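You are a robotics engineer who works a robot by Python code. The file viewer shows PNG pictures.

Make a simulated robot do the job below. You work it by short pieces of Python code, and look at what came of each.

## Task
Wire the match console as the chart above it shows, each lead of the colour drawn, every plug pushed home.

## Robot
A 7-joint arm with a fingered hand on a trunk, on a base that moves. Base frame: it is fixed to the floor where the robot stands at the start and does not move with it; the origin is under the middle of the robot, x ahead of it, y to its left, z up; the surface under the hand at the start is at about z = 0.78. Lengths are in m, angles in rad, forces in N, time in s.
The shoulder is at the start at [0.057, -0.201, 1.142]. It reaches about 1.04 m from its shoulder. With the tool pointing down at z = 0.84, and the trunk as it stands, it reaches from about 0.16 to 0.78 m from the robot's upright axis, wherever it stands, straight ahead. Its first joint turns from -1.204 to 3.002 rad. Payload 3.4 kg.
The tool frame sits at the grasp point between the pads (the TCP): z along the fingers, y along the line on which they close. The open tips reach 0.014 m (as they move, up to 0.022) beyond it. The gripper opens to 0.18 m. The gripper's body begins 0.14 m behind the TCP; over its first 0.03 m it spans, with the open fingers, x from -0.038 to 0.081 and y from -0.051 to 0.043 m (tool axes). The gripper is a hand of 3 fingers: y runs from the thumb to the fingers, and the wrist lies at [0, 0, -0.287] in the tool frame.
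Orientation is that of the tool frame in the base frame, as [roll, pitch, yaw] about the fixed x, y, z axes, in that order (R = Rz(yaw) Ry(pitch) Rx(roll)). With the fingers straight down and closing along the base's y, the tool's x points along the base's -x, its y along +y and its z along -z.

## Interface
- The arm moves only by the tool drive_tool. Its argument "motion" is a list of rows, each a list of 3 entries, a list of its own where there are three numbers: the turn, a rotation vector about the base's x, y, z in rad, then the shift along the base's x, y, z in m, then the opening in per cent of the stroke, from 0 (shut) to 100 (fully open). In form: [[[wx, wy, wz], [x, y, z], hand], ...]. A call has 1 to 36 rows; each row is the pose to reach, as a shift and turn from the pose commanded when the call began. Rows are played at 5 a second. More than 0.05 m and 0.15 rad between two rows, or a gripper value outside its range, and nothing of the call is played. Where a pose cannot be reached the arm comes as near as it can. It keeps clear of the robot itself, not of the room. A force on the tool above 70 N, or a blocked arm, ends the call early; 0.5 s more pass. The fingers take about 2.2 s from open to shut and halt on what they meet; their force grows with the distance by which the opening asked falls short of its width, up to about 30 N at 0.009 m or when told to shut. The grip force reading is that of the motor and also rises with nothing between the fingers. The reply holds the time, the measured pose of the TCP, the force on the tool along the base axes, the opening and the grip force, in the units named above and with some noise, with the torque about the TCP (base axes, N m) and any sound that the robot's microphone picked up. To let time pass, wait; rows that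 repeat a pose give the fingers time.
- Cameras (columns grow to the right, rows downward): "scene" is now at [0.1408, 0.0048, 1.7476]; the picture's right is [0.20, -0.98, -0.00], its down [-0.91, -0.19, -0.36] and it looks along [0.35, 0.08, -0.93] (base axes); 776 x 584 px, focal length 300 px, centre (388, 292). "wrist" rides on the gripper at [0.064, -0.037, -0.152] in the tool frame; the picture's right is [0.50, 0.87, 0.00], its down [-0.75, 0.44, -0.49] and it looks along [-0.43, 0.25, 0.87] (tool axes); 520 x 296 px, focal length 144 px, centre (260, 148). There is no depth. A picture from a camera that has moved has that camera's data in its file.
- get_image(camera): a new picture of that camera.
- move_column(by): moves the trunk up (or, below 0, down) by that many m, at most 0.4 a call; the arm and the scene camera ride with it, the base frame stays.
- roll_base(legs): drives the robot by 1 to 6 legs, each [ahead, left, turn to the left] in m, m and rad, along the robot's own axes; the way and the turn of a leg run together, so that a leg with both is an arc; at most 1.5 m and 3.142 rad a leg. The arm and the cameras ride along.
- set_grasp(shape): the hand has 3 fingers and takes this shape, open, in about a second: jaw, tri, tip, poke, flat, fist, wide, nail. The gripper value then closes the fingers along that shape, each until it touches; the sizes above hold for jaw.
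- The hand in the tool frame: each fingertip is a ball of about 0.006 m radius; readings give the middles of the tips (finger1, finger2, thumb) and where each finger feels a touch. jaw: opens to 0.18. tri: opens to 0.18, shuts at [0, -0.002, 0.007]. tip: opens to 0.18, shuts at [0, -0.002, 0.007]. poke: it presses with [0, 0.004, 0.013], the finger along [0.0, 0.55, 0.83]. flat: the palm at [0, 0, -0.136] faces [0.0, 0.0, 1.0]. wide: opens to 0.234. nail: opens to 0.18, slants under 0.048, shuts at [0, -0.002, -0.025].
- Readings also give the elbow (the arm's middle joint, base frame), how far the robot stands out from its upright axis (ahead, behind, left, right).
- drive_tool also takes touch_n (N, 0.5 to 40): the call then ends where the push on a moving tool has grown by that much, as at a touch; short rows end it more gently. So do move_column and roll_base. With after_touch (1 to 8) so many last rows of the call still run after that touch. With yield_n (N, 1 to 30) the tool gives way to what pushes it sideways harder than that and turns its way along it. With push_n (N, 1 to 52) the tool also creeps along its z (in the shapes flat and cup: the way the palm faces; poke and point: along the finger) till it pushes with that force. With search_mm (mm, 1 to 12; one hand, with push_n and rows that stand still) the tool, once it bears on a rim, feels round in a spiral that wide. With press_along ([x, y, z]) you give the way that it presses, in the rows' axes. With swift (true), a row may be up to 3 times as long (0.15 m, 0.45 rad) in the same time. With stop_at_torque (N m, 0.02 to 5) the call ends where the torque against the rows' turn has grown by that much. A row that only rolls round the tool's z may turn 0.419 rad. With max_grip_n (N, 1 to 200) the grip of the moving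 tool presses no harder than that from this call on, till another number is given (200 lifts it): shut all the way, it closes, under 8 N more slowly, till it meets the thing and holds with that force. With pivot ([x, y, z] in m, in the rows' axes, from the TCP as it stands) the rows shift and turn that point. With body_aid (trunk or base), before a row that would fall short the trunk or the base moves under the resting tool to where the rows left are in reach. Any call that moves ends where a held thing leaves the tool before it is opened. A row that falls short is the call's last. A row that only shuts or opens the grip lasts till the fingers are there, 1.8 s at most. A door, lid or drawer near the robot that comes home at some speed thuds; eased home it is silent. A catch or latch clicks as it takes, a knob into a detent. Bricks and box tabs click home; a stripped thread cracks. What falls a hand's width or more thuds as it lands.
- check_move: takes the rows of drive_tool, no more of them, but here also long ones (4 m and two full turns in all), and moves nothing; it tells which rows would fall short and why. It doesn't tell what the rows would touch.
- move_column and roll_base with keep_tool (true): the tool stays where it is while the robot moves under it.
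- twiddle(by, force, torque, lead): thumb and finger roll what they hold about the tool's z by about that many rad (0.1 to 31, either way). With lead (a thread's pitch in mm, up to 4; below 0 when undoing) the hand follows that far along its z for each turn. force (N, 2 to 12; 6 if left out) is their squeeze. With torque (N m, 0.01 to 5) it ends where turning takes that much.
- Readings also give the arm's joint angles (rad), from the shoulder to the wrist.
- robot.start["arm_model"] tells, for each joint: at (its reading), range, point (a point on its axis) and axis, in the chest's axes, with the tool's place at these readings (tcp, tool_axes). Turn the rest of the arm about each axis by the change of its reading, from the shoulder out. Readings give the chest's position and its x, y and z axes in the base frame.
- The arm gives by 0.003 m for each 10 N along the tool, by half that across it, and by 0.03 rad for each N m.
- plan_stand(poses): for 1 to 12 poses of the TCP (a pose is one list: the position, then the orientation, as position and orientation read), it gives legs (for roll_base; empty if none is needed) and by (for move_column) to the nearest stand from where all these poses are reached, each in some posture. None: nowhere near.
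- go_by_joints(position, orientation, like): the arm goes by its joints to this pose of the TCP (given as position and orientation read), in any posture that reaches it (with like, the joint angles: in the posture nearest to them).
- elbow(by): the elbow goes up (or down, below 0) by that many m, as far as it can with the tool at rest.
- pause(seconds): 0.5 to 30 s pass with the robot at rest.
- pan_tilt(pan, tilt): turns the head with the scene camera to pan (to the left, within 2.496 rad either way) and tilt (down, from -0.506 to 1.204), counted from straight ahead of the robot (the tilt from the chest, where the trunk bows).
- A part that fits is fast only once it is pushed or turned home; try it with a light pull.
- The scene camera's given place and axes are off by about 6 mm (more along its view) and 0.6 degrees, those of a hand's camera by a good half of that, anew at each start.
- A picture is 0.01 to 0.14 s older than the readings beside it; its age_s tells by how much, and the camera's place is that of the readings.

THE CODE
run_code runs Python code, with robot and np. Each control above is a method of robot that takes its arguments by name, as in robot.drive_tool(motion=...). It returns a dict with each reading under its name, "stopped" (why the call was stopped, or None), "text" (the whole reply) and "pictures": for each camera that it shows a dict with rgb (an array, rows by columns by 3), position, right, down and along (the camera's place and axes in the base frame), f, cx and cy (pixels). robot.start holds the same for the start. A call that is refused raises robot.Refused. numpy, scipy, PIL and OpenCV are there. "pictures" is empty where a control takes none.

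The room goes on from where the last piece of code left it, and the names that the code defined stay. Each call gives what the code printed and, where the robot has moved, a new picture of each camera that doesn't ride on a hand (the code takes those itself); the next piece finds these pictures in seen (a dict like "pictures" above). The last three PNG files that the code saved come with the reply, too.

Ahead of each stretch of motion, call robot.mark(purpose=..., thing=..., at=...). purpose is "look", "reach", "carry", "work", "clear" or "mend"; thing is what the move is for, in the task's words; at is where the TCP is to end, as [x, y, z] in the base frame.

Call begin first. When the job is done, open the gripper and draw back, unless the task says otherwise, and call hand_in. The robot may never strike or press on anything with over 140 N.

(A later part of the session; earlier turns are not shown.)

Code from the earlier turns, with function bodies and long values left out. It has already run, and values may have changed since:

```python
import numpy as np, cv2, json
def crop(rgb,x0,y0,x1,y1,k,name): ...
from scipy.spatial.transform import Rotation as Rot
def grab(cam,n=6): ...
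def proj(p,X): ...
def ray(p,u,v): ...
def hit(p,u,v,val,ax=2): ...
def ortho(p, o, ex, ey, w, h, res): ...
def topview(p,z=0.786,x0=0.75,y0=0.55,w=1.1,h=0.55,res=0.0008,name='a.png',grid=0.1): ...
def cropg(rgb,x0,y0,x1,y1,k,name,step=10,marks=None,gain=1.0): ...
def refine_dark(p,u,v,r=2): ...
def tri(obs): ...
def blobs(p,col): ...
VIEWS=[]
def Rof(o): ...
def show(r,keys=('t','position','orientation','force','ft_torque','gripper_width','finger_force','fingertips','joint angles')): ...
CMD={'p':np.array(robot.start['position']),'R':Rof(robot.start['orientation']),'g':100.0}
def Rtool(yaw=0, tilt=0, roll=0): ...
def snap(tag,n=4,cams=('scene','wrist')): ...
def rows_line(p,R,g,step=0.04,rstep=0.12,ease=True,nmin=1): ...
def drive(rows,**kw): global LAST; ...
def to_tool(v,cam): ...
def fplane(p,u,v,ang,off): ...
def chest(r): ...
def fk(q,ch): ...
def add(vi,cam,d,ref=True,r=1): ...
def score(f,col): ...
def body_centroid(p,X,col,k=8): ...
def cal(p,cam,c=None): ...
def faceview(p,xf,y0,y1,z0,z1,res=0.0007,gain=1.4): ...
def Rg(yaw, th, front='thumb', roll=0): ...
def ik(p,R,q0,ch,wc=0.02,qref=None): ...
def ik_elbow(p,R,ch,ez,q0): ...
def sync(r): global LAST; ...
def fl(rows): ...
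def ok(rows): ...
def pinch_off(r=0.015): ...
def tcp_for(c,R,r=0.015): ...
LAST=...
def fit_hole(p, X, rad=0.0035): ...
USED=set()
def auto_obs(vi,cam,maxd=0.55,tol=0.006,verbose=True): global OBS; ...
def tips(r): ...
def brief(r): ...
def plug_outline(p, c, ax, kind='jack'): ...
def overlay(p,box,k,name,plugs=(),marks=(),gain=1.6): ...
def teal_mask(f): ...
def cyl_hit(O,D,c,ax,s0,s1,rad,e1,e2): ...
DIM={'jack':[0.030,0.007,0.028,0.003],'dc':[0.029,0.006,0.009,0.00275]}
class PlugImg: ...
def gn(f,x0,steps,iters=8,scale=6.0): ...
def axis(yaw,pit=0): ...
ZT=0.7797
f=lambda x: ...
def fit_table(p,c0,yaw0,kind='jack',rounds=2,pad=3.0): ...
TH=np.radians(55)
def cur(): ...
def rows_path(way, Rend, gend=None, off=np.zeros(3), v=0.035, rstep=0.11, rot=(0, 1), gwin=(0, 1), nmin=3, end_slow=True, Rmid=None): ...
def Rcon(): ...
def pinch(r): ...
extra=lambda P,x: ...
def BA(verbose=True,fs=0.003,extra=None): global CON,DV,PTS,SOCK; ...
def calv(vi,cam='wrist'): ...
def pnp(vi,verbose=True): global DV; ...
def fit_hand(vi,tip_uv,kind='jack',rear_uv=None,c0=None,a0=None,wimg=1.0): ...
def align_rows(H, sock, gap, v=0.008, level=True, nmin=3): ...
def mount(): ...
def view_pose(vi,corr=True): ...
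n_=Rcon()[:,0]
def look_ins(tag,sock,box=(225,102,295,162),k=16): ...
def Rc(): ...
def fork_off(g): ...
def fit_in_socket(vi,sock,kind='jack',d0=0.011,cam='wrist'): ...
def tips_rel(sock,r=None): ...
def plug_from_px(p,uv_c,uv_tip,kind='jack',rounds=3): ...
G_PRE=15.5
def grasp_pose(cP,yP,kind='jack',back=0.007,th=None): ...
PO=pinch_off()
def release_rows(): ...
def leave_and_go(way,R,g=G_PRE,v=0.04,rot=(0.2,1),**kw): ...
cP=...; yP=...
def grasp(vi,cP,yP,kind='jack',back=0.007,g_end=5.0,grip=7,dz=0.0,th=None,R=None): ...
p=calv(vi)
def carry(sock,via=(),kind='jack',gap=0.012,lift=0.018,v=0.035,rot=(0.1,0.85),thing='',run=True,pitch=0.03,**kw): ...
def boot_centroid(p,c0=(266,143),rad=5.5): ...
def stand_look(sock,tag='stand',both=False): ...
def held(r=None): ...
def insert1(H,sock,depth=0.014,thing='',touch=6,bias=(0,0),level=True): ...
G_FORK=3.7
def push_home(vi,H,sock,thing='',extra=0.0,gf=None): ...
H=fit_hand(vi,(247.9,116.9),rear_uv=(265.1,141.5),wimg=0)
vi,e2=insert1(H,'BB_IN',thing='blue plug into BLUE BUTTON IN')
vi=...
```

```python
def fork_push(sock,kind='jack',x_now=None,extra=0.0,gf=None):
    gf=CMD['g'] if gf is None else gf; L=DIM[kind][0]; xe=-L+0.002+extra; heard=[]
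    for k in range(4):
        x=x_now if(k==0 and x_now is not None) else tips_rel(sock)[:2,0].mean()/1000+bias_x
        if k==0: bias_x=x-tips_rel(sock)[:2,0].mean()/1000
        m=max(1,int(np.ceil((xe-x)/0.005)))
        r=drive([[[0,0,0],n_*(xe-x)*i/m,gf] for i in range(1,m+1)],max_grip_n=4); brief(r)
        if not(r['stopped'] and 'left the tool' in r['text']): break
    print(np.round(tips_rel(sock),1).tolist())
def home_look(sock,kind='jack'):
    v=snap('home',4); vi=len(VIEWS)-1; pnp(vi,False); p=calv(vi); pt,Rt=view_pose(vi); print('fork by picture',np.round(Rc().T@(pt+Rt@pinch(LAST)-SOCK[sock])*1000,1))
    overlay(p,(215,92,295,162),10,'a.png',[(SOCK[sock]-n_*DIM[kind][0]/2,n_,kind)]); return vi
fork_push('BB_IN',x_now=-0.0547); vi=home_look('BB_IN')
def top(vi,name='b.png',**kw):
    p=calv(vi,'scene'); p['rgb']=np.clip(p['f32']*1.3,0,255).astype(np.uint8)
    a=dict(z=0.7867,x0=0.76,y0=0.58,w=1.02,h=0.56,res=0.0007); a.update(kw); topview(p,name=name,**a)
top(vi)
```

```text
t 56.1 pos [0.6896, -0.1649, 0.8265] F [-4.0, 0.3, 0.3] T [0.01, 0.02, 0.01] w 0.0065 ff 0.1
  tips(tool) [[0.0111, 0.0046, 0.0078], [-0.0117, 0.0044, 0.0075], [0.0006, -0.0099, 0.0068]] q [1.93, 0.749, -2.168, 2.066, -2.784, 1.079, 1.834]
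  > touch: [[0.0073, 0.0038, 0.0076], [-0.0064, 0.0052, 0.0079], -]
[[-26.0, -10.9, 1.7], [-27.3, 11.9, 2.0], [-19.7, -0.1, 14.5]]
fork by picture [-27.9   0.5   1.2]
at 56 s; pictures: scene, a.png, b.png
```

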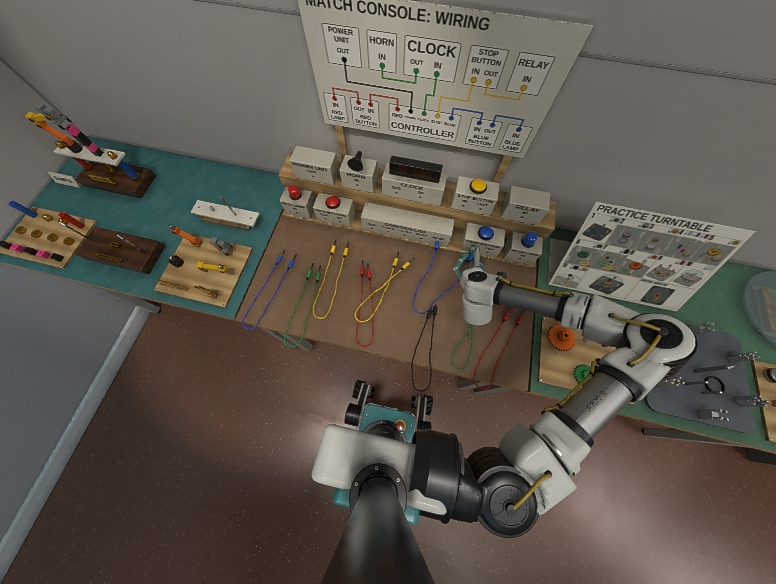

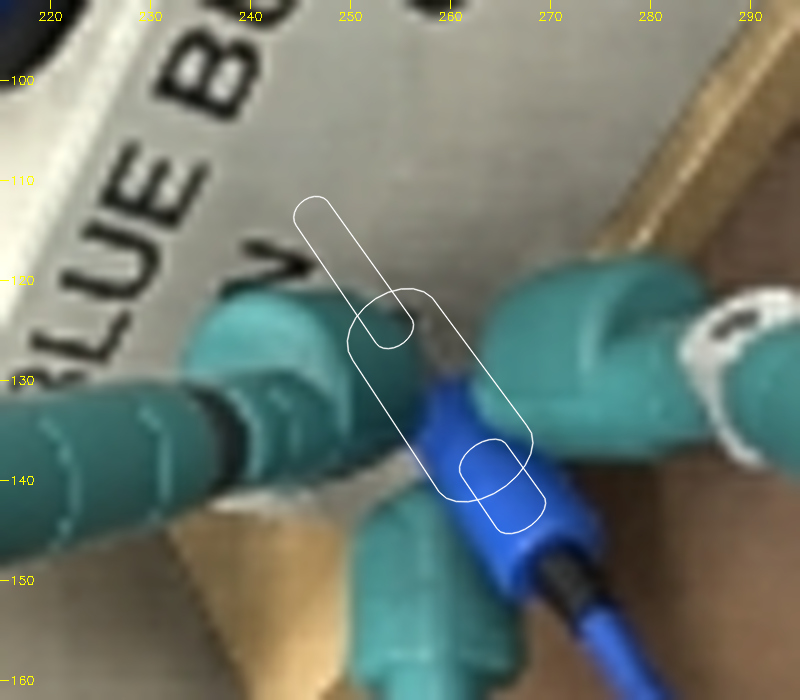

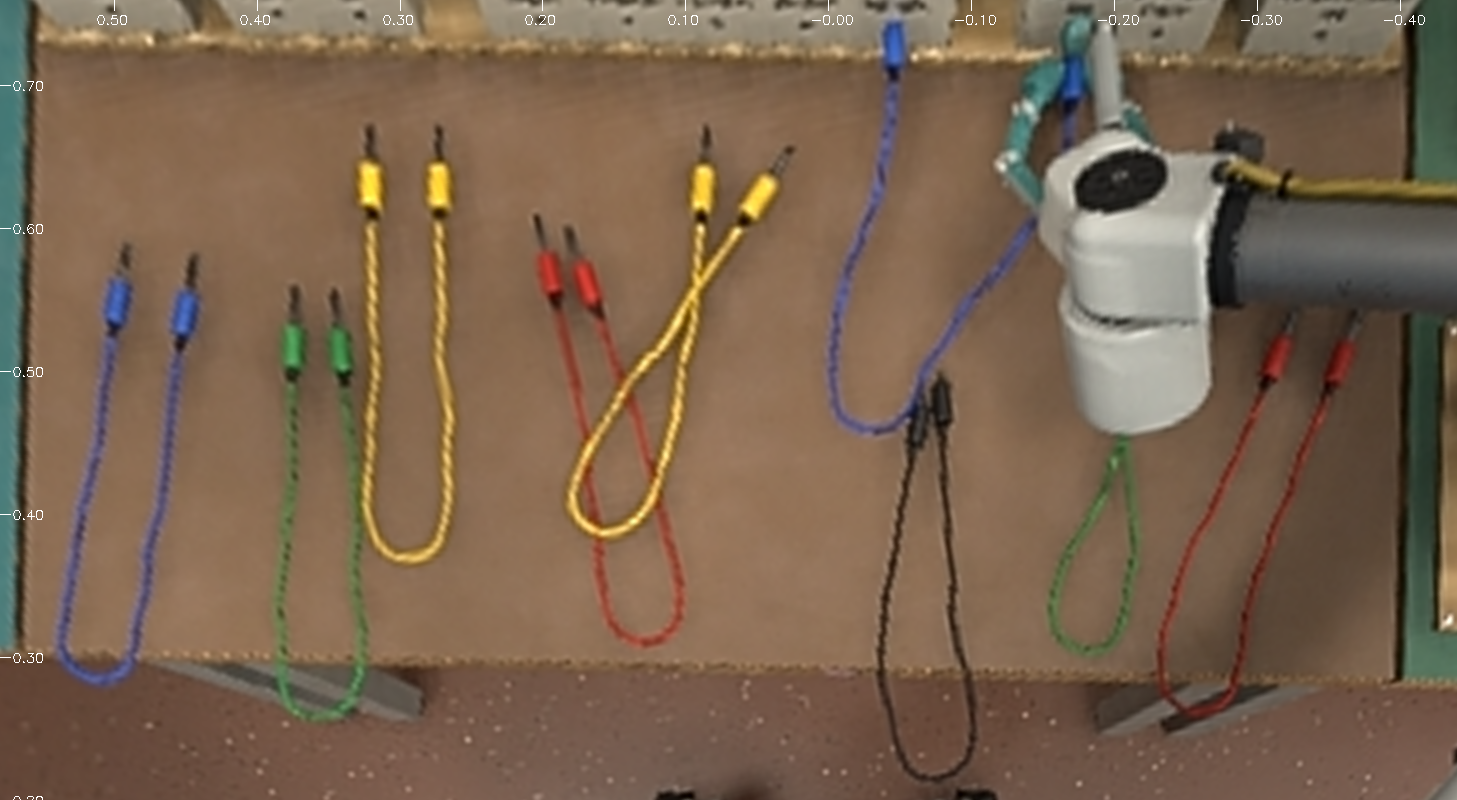

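```python
def fork_set(vi,sock,gap,kind='jack',thing='',zoff=0.0,grip=5,purpose='work'):
    pt,Rt=view_pose(vi); L=DIM[kind][0]; fk0=Rc().T@(pt+Rt@np.array([0,0.0055,0.0068])-SOCK[sock]); xb=-(gap+L+0.0065)
    def row(x,s,g): return [[0,0,0],Rc()@np.array([x-fk0[0],-fk0[1]*s,(zoff-fk0[2])*s]),g]
    n=max(2,int(np.ceil(abs(xb-fk0[0])/0.009)))
    rows=[row(fk0[0],0,13)]+[row(fk0[0]+(xb-fk0[0])*i/n,min(1,i/2),13) for i in range(1,n+1)]+[row(xb,1,7),row(xb,1,0),row(xb,1,0)]
    robot.mark(purpose=purpose,thing=thing,at=list(map(float,cur()[0]+rows[-1][1])))
    r=drive(rows,max_grip_n=grip); brief(r); print(np.round(tips_rel(sock),1).tolist()); return r
v=VIEWS[vi]; gap=fit_in_socket(vi,'BB_IN',d0=0.018); print(gap)
r=fork_set(vi,'BB_IN',0.018,thing='blue plug into BLUE BUTTON IN',purpose='mend')
vi=home_look('BB_IN')
```

```text
0.020500000000000008
t 59.3 pos [0.6671, -0.1645, 0.8242] F [-2.4, -0.5, 0.2] T [0.02, 0.02, 0.0] w 0.0128 ff 4.7
  tips(tool) [[0.0096, 0.0053, 0.0062], [-0.0097, 0.005, 0.0055], [0.0005, -0.0086, 0.0063]] q [1.915, 0.775, -2.159, 2.135, -2.81, 1.131, 1.843]
  > mean force: [-1.03, 0.32, -0.18]
  > touch: [[0.0053, 0.0031, 0.0091], [-0.0066, 0.0035, 0.0091], [0.0004, -0.0045, 0.0084]]
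[[-50.3, -9.5, -0.4], [-51.7, 9.7, 0.2], [-43.3, -0.1, 11.4]]
fork by picture [-51.2  -0.    0.1]
at 59 s; pictures: scene, a.png
```

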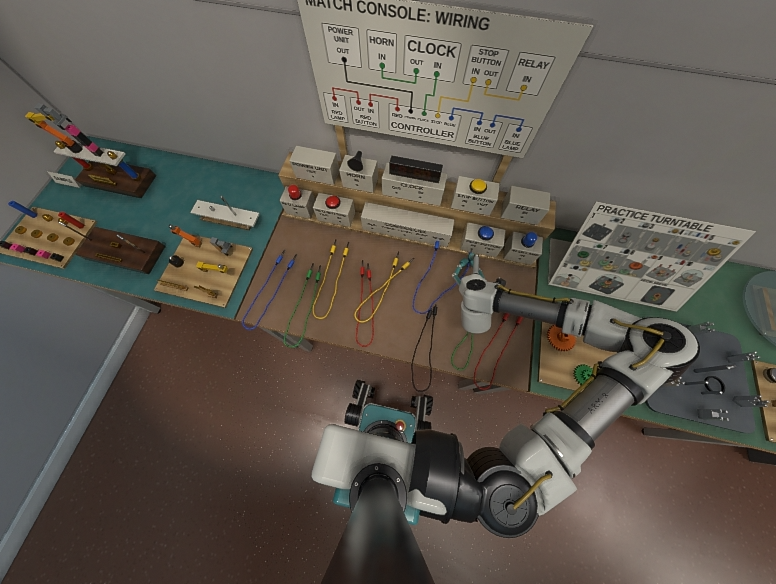

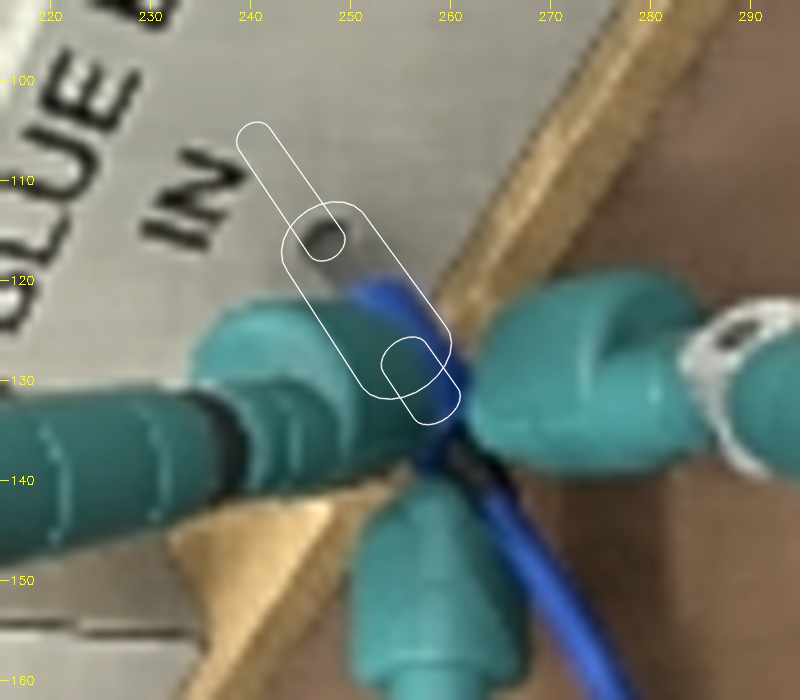

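```python
robot.mark(purpose='work',thing='blue plug into BLUE BUTTON IN',at=list(map(float,cur()[0]+n_*0.024)))
r=drive([[[0,0,0],-n_*0.003,0],[[0,0,0],-n_*0.003,0]],max_grip_n=6); brief(r)
x=tips_rel('BB_IN')[:2,0].mean()/1000; print(x)
r=drive([[[0,0,0],n_*0.0035*i,0] for i in range(1,4)],max_grip_n=6); brief(r); print(np.round(tips_rel('BB_IN'),1).tolist())
```

```text
t 60.3 pos [0.6633, -0.1653, 0.8259] F [-1.5, -0.3, 1.3] T [-0.02, 0.04, -0.05] w 0.0093 ff 5.0
  tips(tool) [[0.0078, 0.0041, 0.0056], [-0.0077, 0.0044, 0.0059], [0.0004, -0.0053, 0.0065]] q [1.916, 0.78, -2.157, 2.145, -2.812, 1.138, 1.843]
  > touch: [[0.0056, 0.0042, 0.0111], [-0.0033, 0.0047, 0.009], [0.0, -0.0029, 0.0098]]
-0.054360804896565584
t 61.3 pos [0.6671, -0.1641, 0.8252] F [-14.9, -0.9, 1.8] T [0.0, 0.17, -0.03] w 0.0079 ff 5.2
  tips(tool) [[0.0072, 0.0066, 0.0064], [-0.007, 0.0046, 0.0061], [0.0003, -0.0035, 0.0059]] q [1.937, 0.768, -2.171, 2.133, -2.789, 1.121, 1.843]
  > touch: [[0.0069, 0.0063, 0.0113], [-0.0056, 0.0044, 0.0124], [-0.001, -0.0003, 0.0077]]
[[-51.0, -6.8, -0.6], [-50.9, 7.5, 1.3], [-46.4, 0.4, 8.2]]
at 61 s; pictures: scene
```

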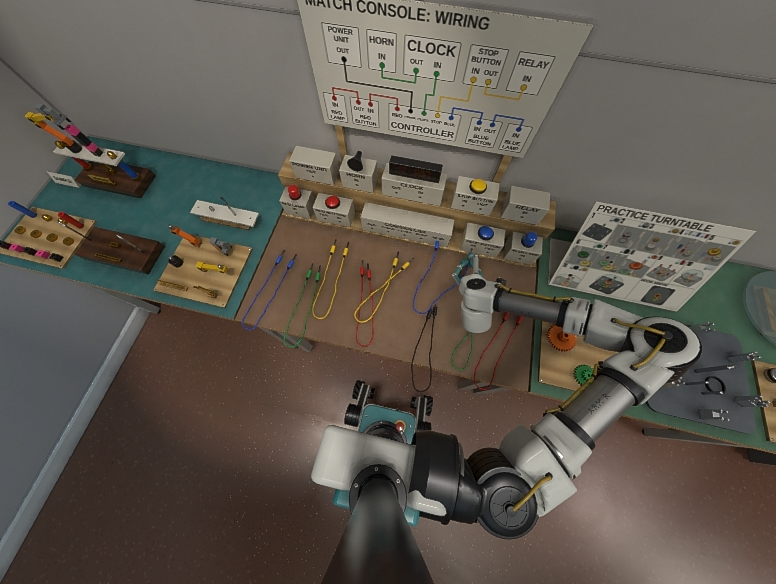

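```python
v=snap('jam',4,cams=('wrist',)); vi=len(VIEWS)-1; pnp(vi,False); p=calv(vi); pt,Rt=view_pose(vi)
print('tips by picture',np.round((np.array(LAST['fingertips'])@Rt.T+pt-SOCK['BB_IN'])@Rc()*1000,1).tolist())
print('touch by picture',np.round((np.array(LAST['touch'])@Rt.T+pt-SOCK['BB_IN'])@Rc()*1000,1).tolist())
overlay(p,(232,104,282,154),20,'a.png',[(SOCK['BB_IN']-n_*(0.014+0.0185),n_)])
```

```text
tips by picture [[-52.1, -6.9, -0.8], [-52.0, 7.3, 1.1], [-47.5, 0.3, 8.0]]
touch by picture [[-47.8, -6.4, -3.2], [-46.5, 6.2, -2.1], [-47.8, 1.6, 4.3]]
at 61 s; pictures: a.png
```

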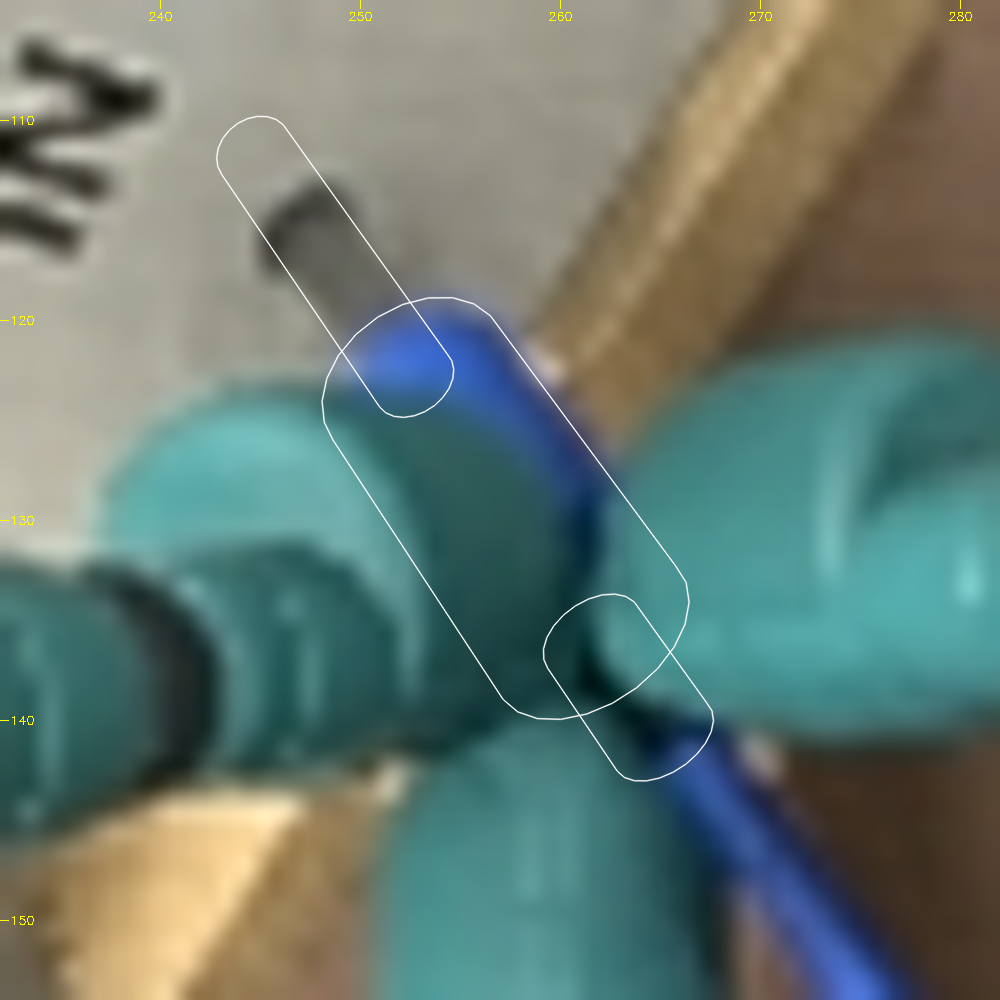

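```python
up=np.array([0,0,1.])
r=drive([[[0,0,0],up*0.003-n_*0.001,0]]+[[[0,0,0],up*0.003+n_*0.004*i,0] for i in range(1,3)],max_grip_n=5); brief(r); print(np.round(tips_rel('BB_IN'),1).tolist())
```

```text
t 62.4 pos [0.6725, -0.1648, 0.8283] F [-17.5, -2.0, 3.2] T [-0.02, 0.17, -0.06] w 0.0085 ff 4.8
  tips(tool) [[0.0084, 0.0056, 0.0056], [-0.007, 0.0046, 0.0061], [0.0, -0.0039, 0.0051]] q [1.941, 0.766, -2.164, 2.11, -2.772, 1.101, 1.829]
  > touch: [[0.0067, 0.0057, 0.0124], [-0.0054, 0.0044, 0.0128], [-0.0023, -0.0008, 0.0073]]
[[-45.7, -8.6, 3.8], [-45.5, 6.9, 4.4], [-41.5, 0.1, 12.1]]
at 62 s; pictures: scene
```

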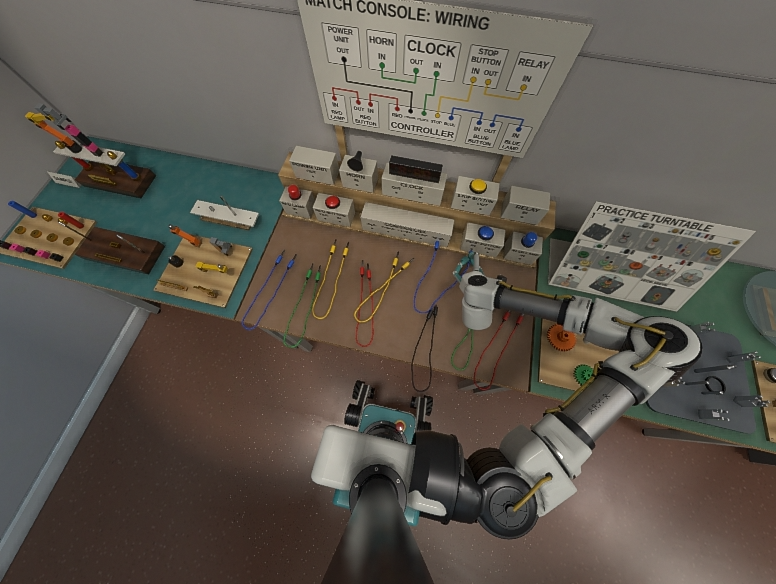

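```python
side=Rc()@np.array([0,-0.0008,0.001])
r=drive([[[0,0,0],side+n_*0.004*i,0] for i in range(1,5)],max_grip_n=4); brief(r); print(np.round(tips_rel('BB_IN'),1).tolist())
vi=home_look('BB_IN')
```

```text
t 63.8 pos [0.6858, -0.1646, 0.8291] F [-24.2, -1.5, 4.7] T [-0.02, 0.25, -0.01] w 0.0106 ff 4.1
  tips(tool) [[0.0081, 0.0082, 0.0056], [-0.0083, 0.006, 0.0054], [0.0, -0.0039, 0.0051]] q [1.946, 0.75, -2.171, 2.063, -2.752, 1.061, 1.819]
  > touch: [[0.0068, 0.0072, 0.012], [-0.0072, 0.007, 0.0118], -]
  > heard: snap
[[-33.8, -7.9, 2.4], [-33.7, 8.6, 4.3], [-28.2, 0.5, 12.8]]
fork by picture [-34.    0.1   3.2]
at 64 s; pictures: scene, a.png
```

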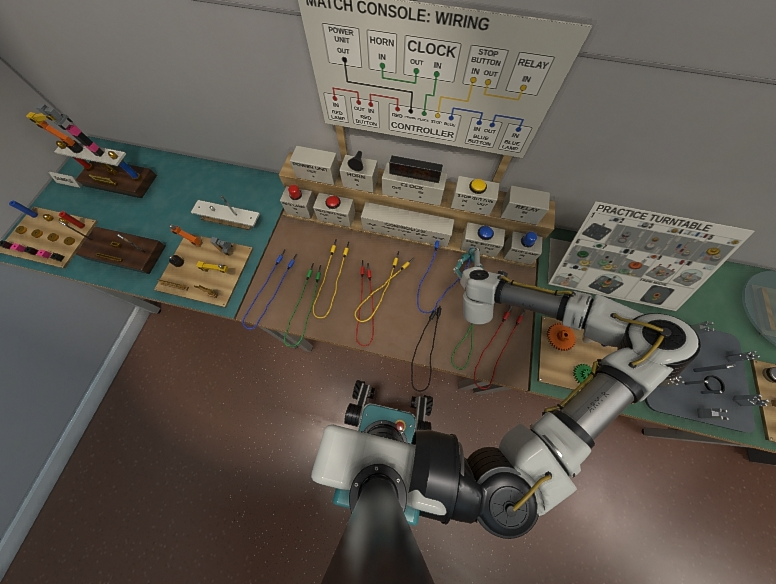

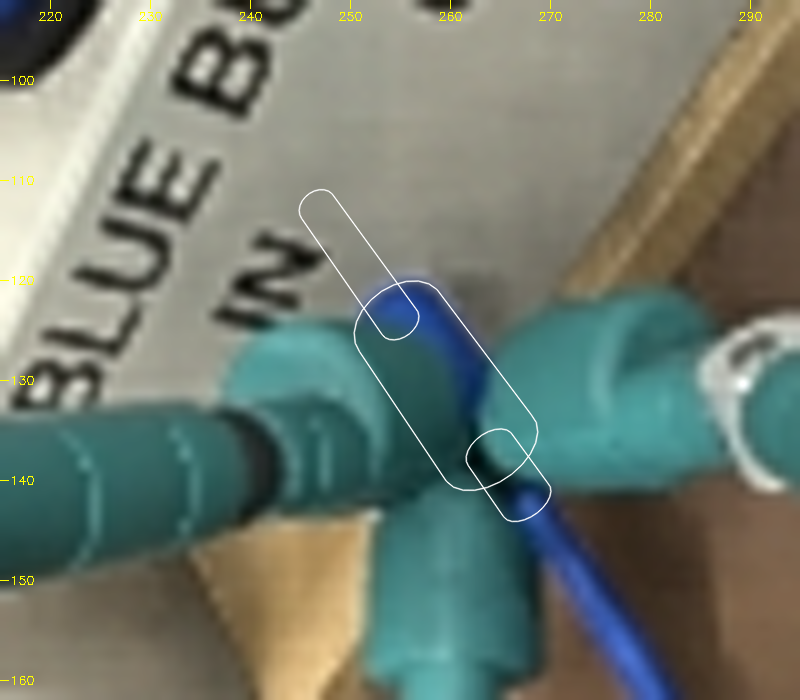

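```python
def leave(way,R,g=G_PRE,v=0.04,rot=(0.15,1),run=True,thing='',at=None,upz=0.035):
    p0,R0=cur(); c0=p0+R0@PO; F=np.array(LAST['force']); lag=-0.00045*(F@n_)   # commanded pose is ahead by this
    rows=rows_path([c0-n_*0.012+[0,0,0.002],c0-n_*0.026+[0,0,upz]]+list(way),R,g,off=PO,v=v,rot=rot)
    rows=[[np.zeros(3),-n_*0.003,g]]+[[w,d,g] for w,d,_ in rows]
    rows=[[w,np.array(d)-n_*lag,g] for w,d,g in rows]
    if not run: return rows
    if not ok(rows): return None
    robot.mark(purpose='clear',thing='plugged lead',at=list(map(float,p0+rows[2][1])))
    robot.mark(purpose='reach',thing=thing,at=list(map(float,(way[-1] if at is None else at)-R@PO)))
    r=drive(rows,max_grip_n=6); brief(r); return r
def hover_look(plugs,box=(190,80,330,190),k=10,both=True):
    v=snap('hov',4,cams=('wrist','scene') if both else('wrist',)); vi=len(VIEWS)-1; pnp(vi); p=calv(vi); out=[]
    for c,y,*kind in plugs:
        kind=kind[0] if kind else 'jack'
        c,y,e=fit_table(p,c,y,kind,rounds=3); print(c,np.degrees(y),e); out.append((c,y,kind))
    overlay(p,box,k,'a.png',[(c,axis(y),kd) for c,y,kd in out]+[(SOCK[s]-n_*0.014,n_,'dc' if 'PWR' in s else 'jack') for s in USED]); return vi,out
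cP,yP=PTS['p_Y2b'],np.radians(-32)
TS=np.radians(28); Rt=Rg(yP+np.radians(6),TS); hov=cP-0.007*axis(yP)+[0,0,0.035]
r=leave([[0.64,-0.06,0.875],hov+[0,-0.01,0.025],hov],Rt,thing='yellow lead, first plug',at=hov-[0,0,0.035])
vi,out=hover_look([(cP,yP),(PTS['p_Y2a'],np.radians(-2))],box=(190,90,350,220),k=8)
```

```text
t 66.9 pos [0.6199, 0.0509, 0.8327] F [0.3, 0.0, 0.7] T [-0.03, 0.01, 0.02] w 0.0277 ff 0.0
  tips(tool) [[0.0178, 0.009, 0.0077], [-0.0179, 0.0103, 0.0069], [0.0007, -0.0211, 0.0068]] q [1.847, 0.134, -1.841, 1.515, -1.897, 1.471, 1.878]
27 wrist {'RB_IN': [0.5, -0.6], 'C_RED': [0.6, -0.8], 'C_PWR': [0.5, -0.6], 'C_STOP': [-0.0, -0.6], 'HORN': [1.0, -0.1], 'CLK_OUT': [0.4, -0.1], 'CLK_IN': [0.1, -0.0]}
pnp [-0.8865 -0.14    0.0829 -0.6022  1.3532  0.7566]
[0.621  0.0503 0.7867] -31.91749140356245 7.063130850311599
[0.6257 0.0886 0.7867] -1.0887098647936213 4.898780331048862
at 67 s; pictures: scene, a.png
```

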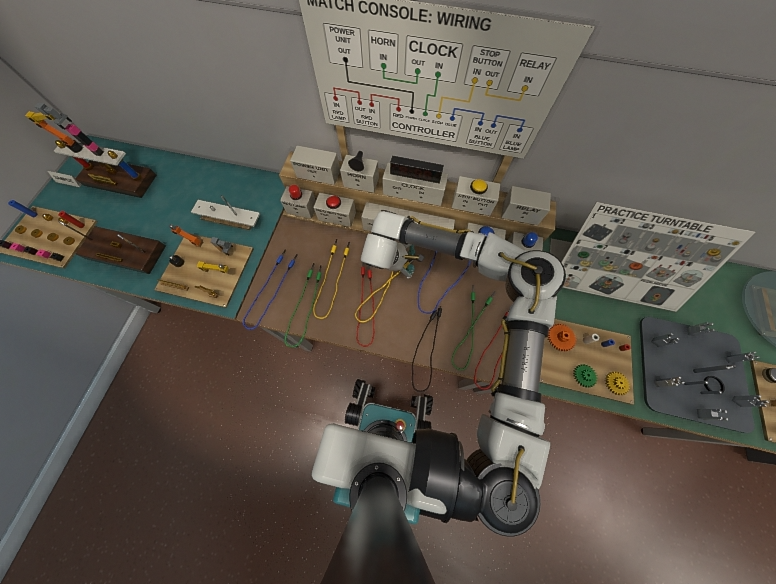

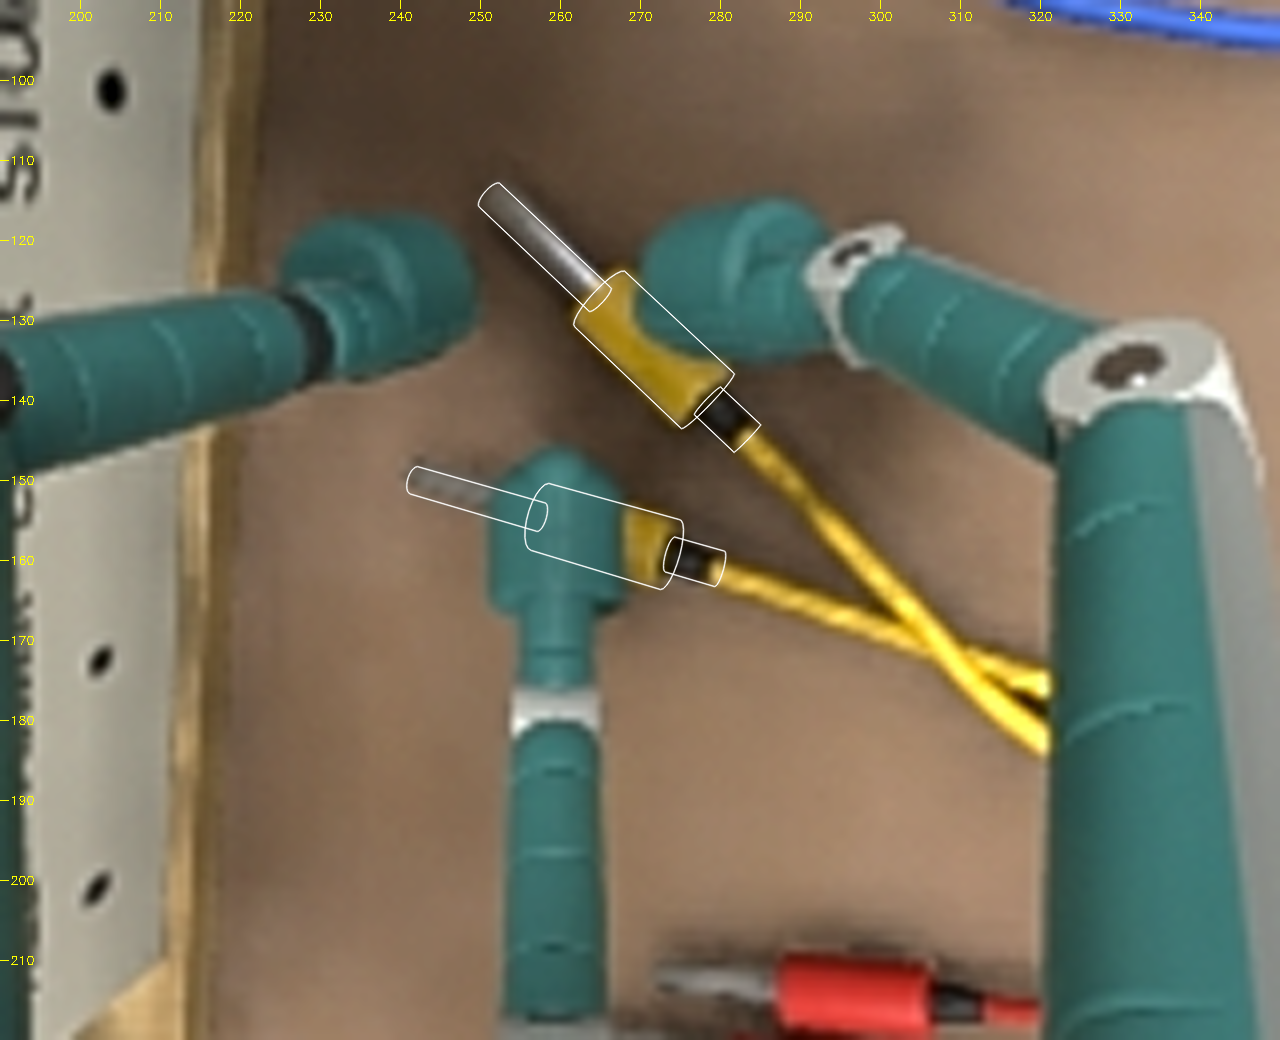

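```python
def sweep(vi,cP,yP,side,dist=0.016,ts=TS,dyaw=0.0,back=0.007,inner=0.002,h=0.009,touch=4):
    # side=+1: neighbour on the left, sweep to the right
    pt,Rv=view_pose(vi); g=CMD['g']; off=fork_off(g); a=axis(yP); l=np.cross(up,a)*side
    c=cP-(back+0.002)*a-l*inner; c[2]=ZT+h; c0=pt+Rv@off; y0=np.arctan2(*(Rv@np.array([0,-1,1.]))[1::-1])
    def row(cc,R): return [Rot.from_matrix(R@Rv.T).as_rotvec(),cc-R@off-pt,g]
    R1=Rg(y0,ts); rows=[]; hh=c0[2]-c[2]; n=max(3,int(np.ceil(hh/0.008)))
    for i in range(1,n+1):
        cc=c0+(c-c0)*min(1,i/2); cc[2]=c0[2]-hh*(1-(1-i/n)**1.4); rows.append(row(cc,R1))
    m=max(5,int(np.ceil((TH-ts)/0.1)))
    for i in range(1,m+1):
        s=i/m; rows.append(row(c-l*dist*min(1,s*1.4),Rg(y0+(yP+dyaw-y0)*s,ts+(TH-ts)*s)))
    if not ok(rows): return None
    r=drive(rows,touch_n=touch) if touch else drive(rows); brief(r); print(' tips z',np.round((tips(r)[:,2]-ZT)*1000,1))
    return cP-l*(dist+inner-0.004)
(cP,yP,_),(cQ,yQ,_)=out
cN=sweep(vi,cP,yP,+1,dyaw=np.radians(-4))
vi,out=hover_look([(cN,yP-np.radians(5)),(cQ,yQ)],box=(200,90,330,200),k=10,both=False)
```

```text
t 69.8 pos [0.6027, 0.0412, 0.8017] F [0.6, -0.5, 0.7] T [0.01, -0.01, 0.03] w 0.0278 ff 0.0
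  tips(tool) [[0.0178, 0.009, 0.0077], [-0.017, 0.0097, 0.0074], [0.0007, -0.0211, 0.0068]] q [1.799, -0.148, -2.047, 1.503, -2.143, 1.744, 2.342]
  > touch: [-, [-0.0403, 0.0273, -0.016], -]
 tips z [10.2  9.8 35.3]
28 wrist {'C_CLK': [-0.2, 1.2], 'C_STOP': [0.1, 1.3], 'HORN': [-0.5, 0.2], 'CLK_OUT': [-0.2, 0.5], 'CLK_IN': [0.1, 0.7], 'ST_IN': [0.6, 1.0]}
pnp [ 1.1224  0.0052 -0.4273 -1.6262  0.506   1.3987]
[0.6118 0.0391 0.7867] -37.86775318801179 5.564442836807057
[0.6296 0.0894 0.7867] -3.3300222426401573 9.956585687424955
at 70 s; pictures: scene, a.png
```

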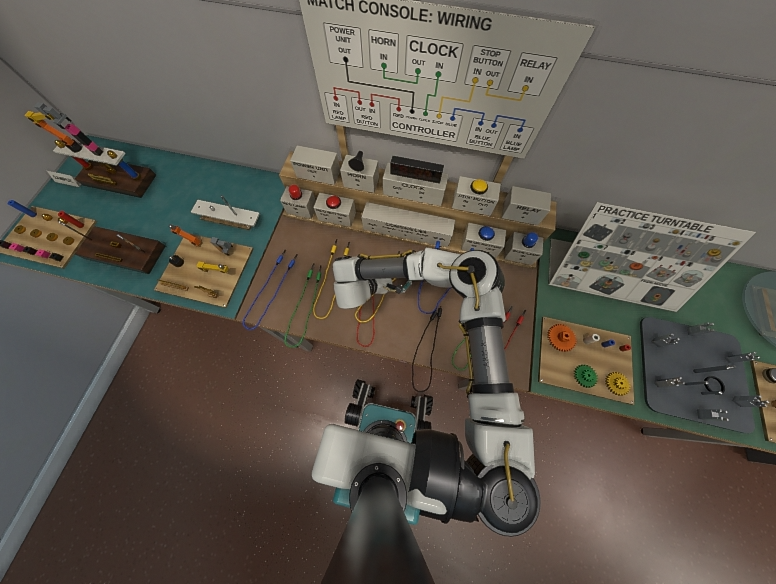

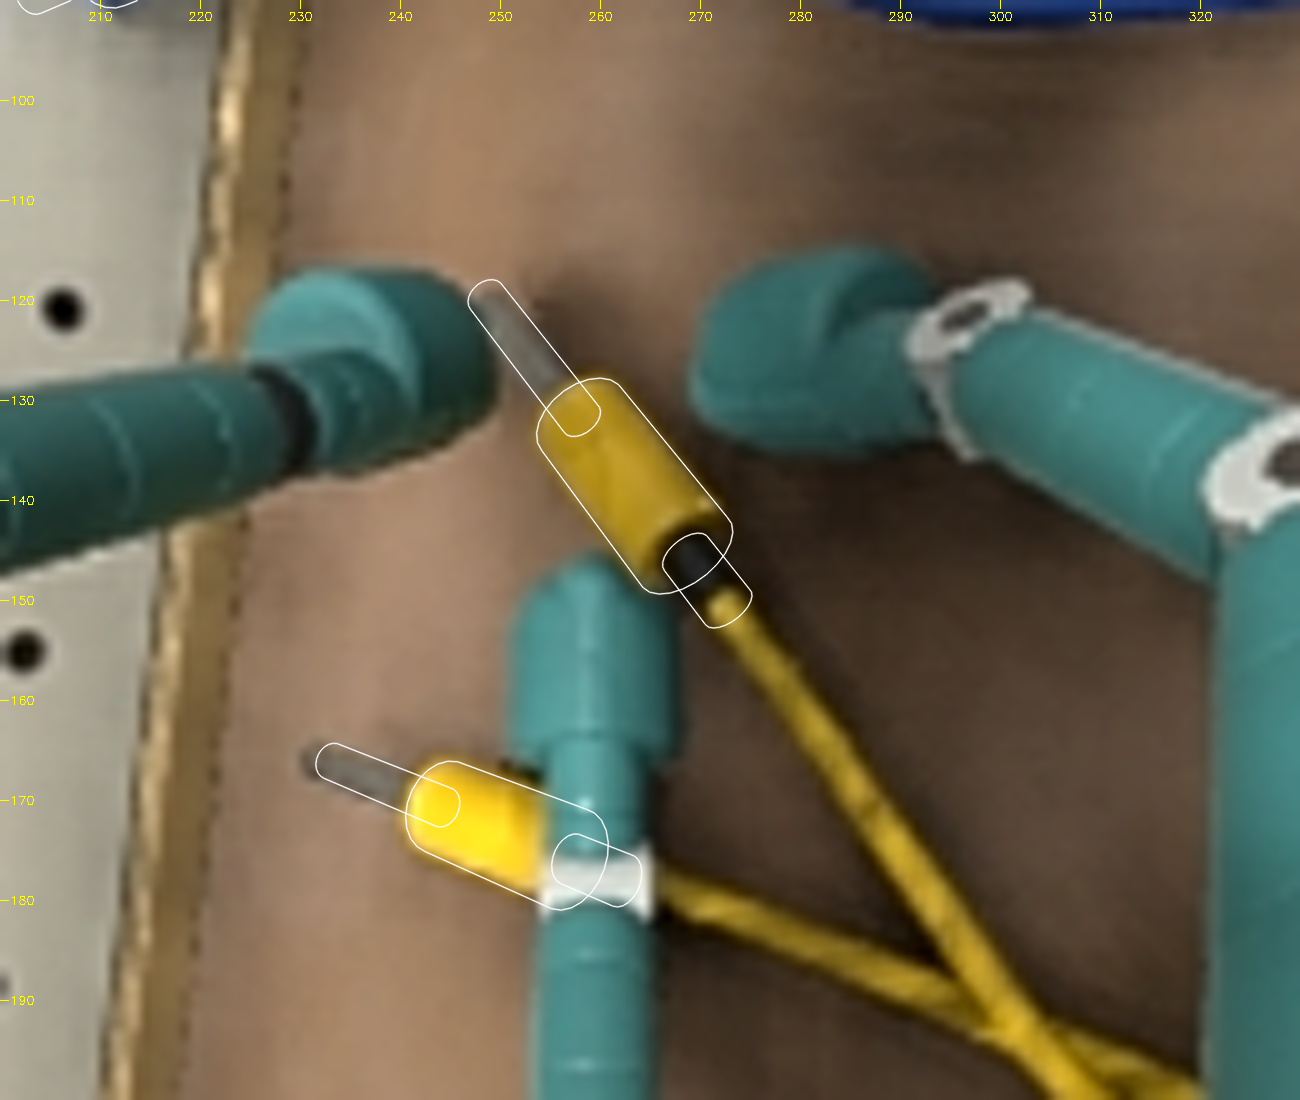

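```python
def grasp_low(vi,cP,yP,kind='jack',shift=0.0,back=0.007,g_end=5.0,grip=7,dz=0.0):
    c,Rt=grasp_pose(cP,yP,kind,back); c=c+np.cross(up,axis(yP))*shift+up*dz; pt,Rv=view_pose(vi)
    w=Rot.from_matrix(Rt@Rv.T).as_rotvec(); d=(c-Rt@PO)-pt; g0=CMD['g']; dxy=d*[1,1,0]; z1=min(0,d[2]+0.003)
    rows=[[w*0.5,dxy*0.6+up*z1*0.5,g0],[w,dxy+up*z1,g0],[w,d+up*0.001,12.5],[w,d,10.0],[w,d,g_end],[w,d,g_end]]
    if not ok(rows): return None
    r=drive(rows,max_grip_n=grip); brief(r); print(' tips z',np.round((tips(r)[:,2]-ZT)*1000,1)); return r
def grip_look():
    v=snap('grip',3,cams=('wrist',)); cropg(v['wrist']['rgb'],225,100,295,160,12,'b.png',gain=1.6)
def good_grip(r):
    t=r.get('touch'); f=np.array(r['fingertips'])
    return t is not None and t[0] is not None and t[1] is not None and 0.0195<f[0,0]-f[1,0]<0.025 and min(f[0,1],f[1,1])>0.002 and abs(r['force'][2])<3.5
(cP,yP,_),_=out
r=grasp_low(vi,cP,yP-np.radians(2),shift=-0.009); grip_look(); print(good_grip(r))
if good_grip(r):
    r=carry('C_STOP',thing='yellow lead to CONTROLLER STOP',v=0.025)
    vi=stand_look('C_STOP')
```

```text
t 71.8 pos [0.6003, 0.0372, 0.7981] F [-0.3, -0.8, 0.3] T [0.01, 0.0, -0.02] w 0.0123 ff 7.1
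  tips(tool) [[0.0114, 0.0041, 0.0073], [-0.012, 0.0037, 0.0071], [-0.0009, -0.0076, 0.0041]] q [1.777, -0.164, -2.047, 1.457, -2.128, 1.777, 2.37]
  > mean force: [0.0, 0.12, 0.3]
  > touch: [[0.0074, 0.0045, 0.0074], [-0.0073, 0.005, 0.0066], [-0.0009, -0.0036, 0.0085]]
 tips z [10.8 11.4 22.3]
True
rows 10
t 74.3 pos [0.655, 0.0166, 0.8243] F [0.1, 0.5, 0.5] T [-0.01, -0.03, 0.03] w 0.0124 ff 6.8
  tips(tool) [[0.0114, 0.0041, 0.0073], [-0.0111, 0.0034, 0.0068], [-0.0001, -0.0064, 0.0051]] q [1.991, 0.136, -2.203, 1.909, -2.496, 1.299, 2.159]
  > touch: [[0.0071, 0.0042, 0.0079], [-0.0066, 0.0032, 0.0072], [-0.0002, -0.0029, 0.0082]]
30 wrist {'C_PWR': [1.6, 0.8], 'C_STOP': [1.9, 0.9], 'PWR': [1.9, 0.2], 'HORN': [2.0, 0.4], 'CLK_OUT': [2.0, 0.4], 'CLK_IN': [2.0, 0.4]}
pnp [ 1.5882 -0.9482 -0.9813  0.6838  0.0758  1.1661]
at 74 s; pictures: scene, b.png, a.png
```

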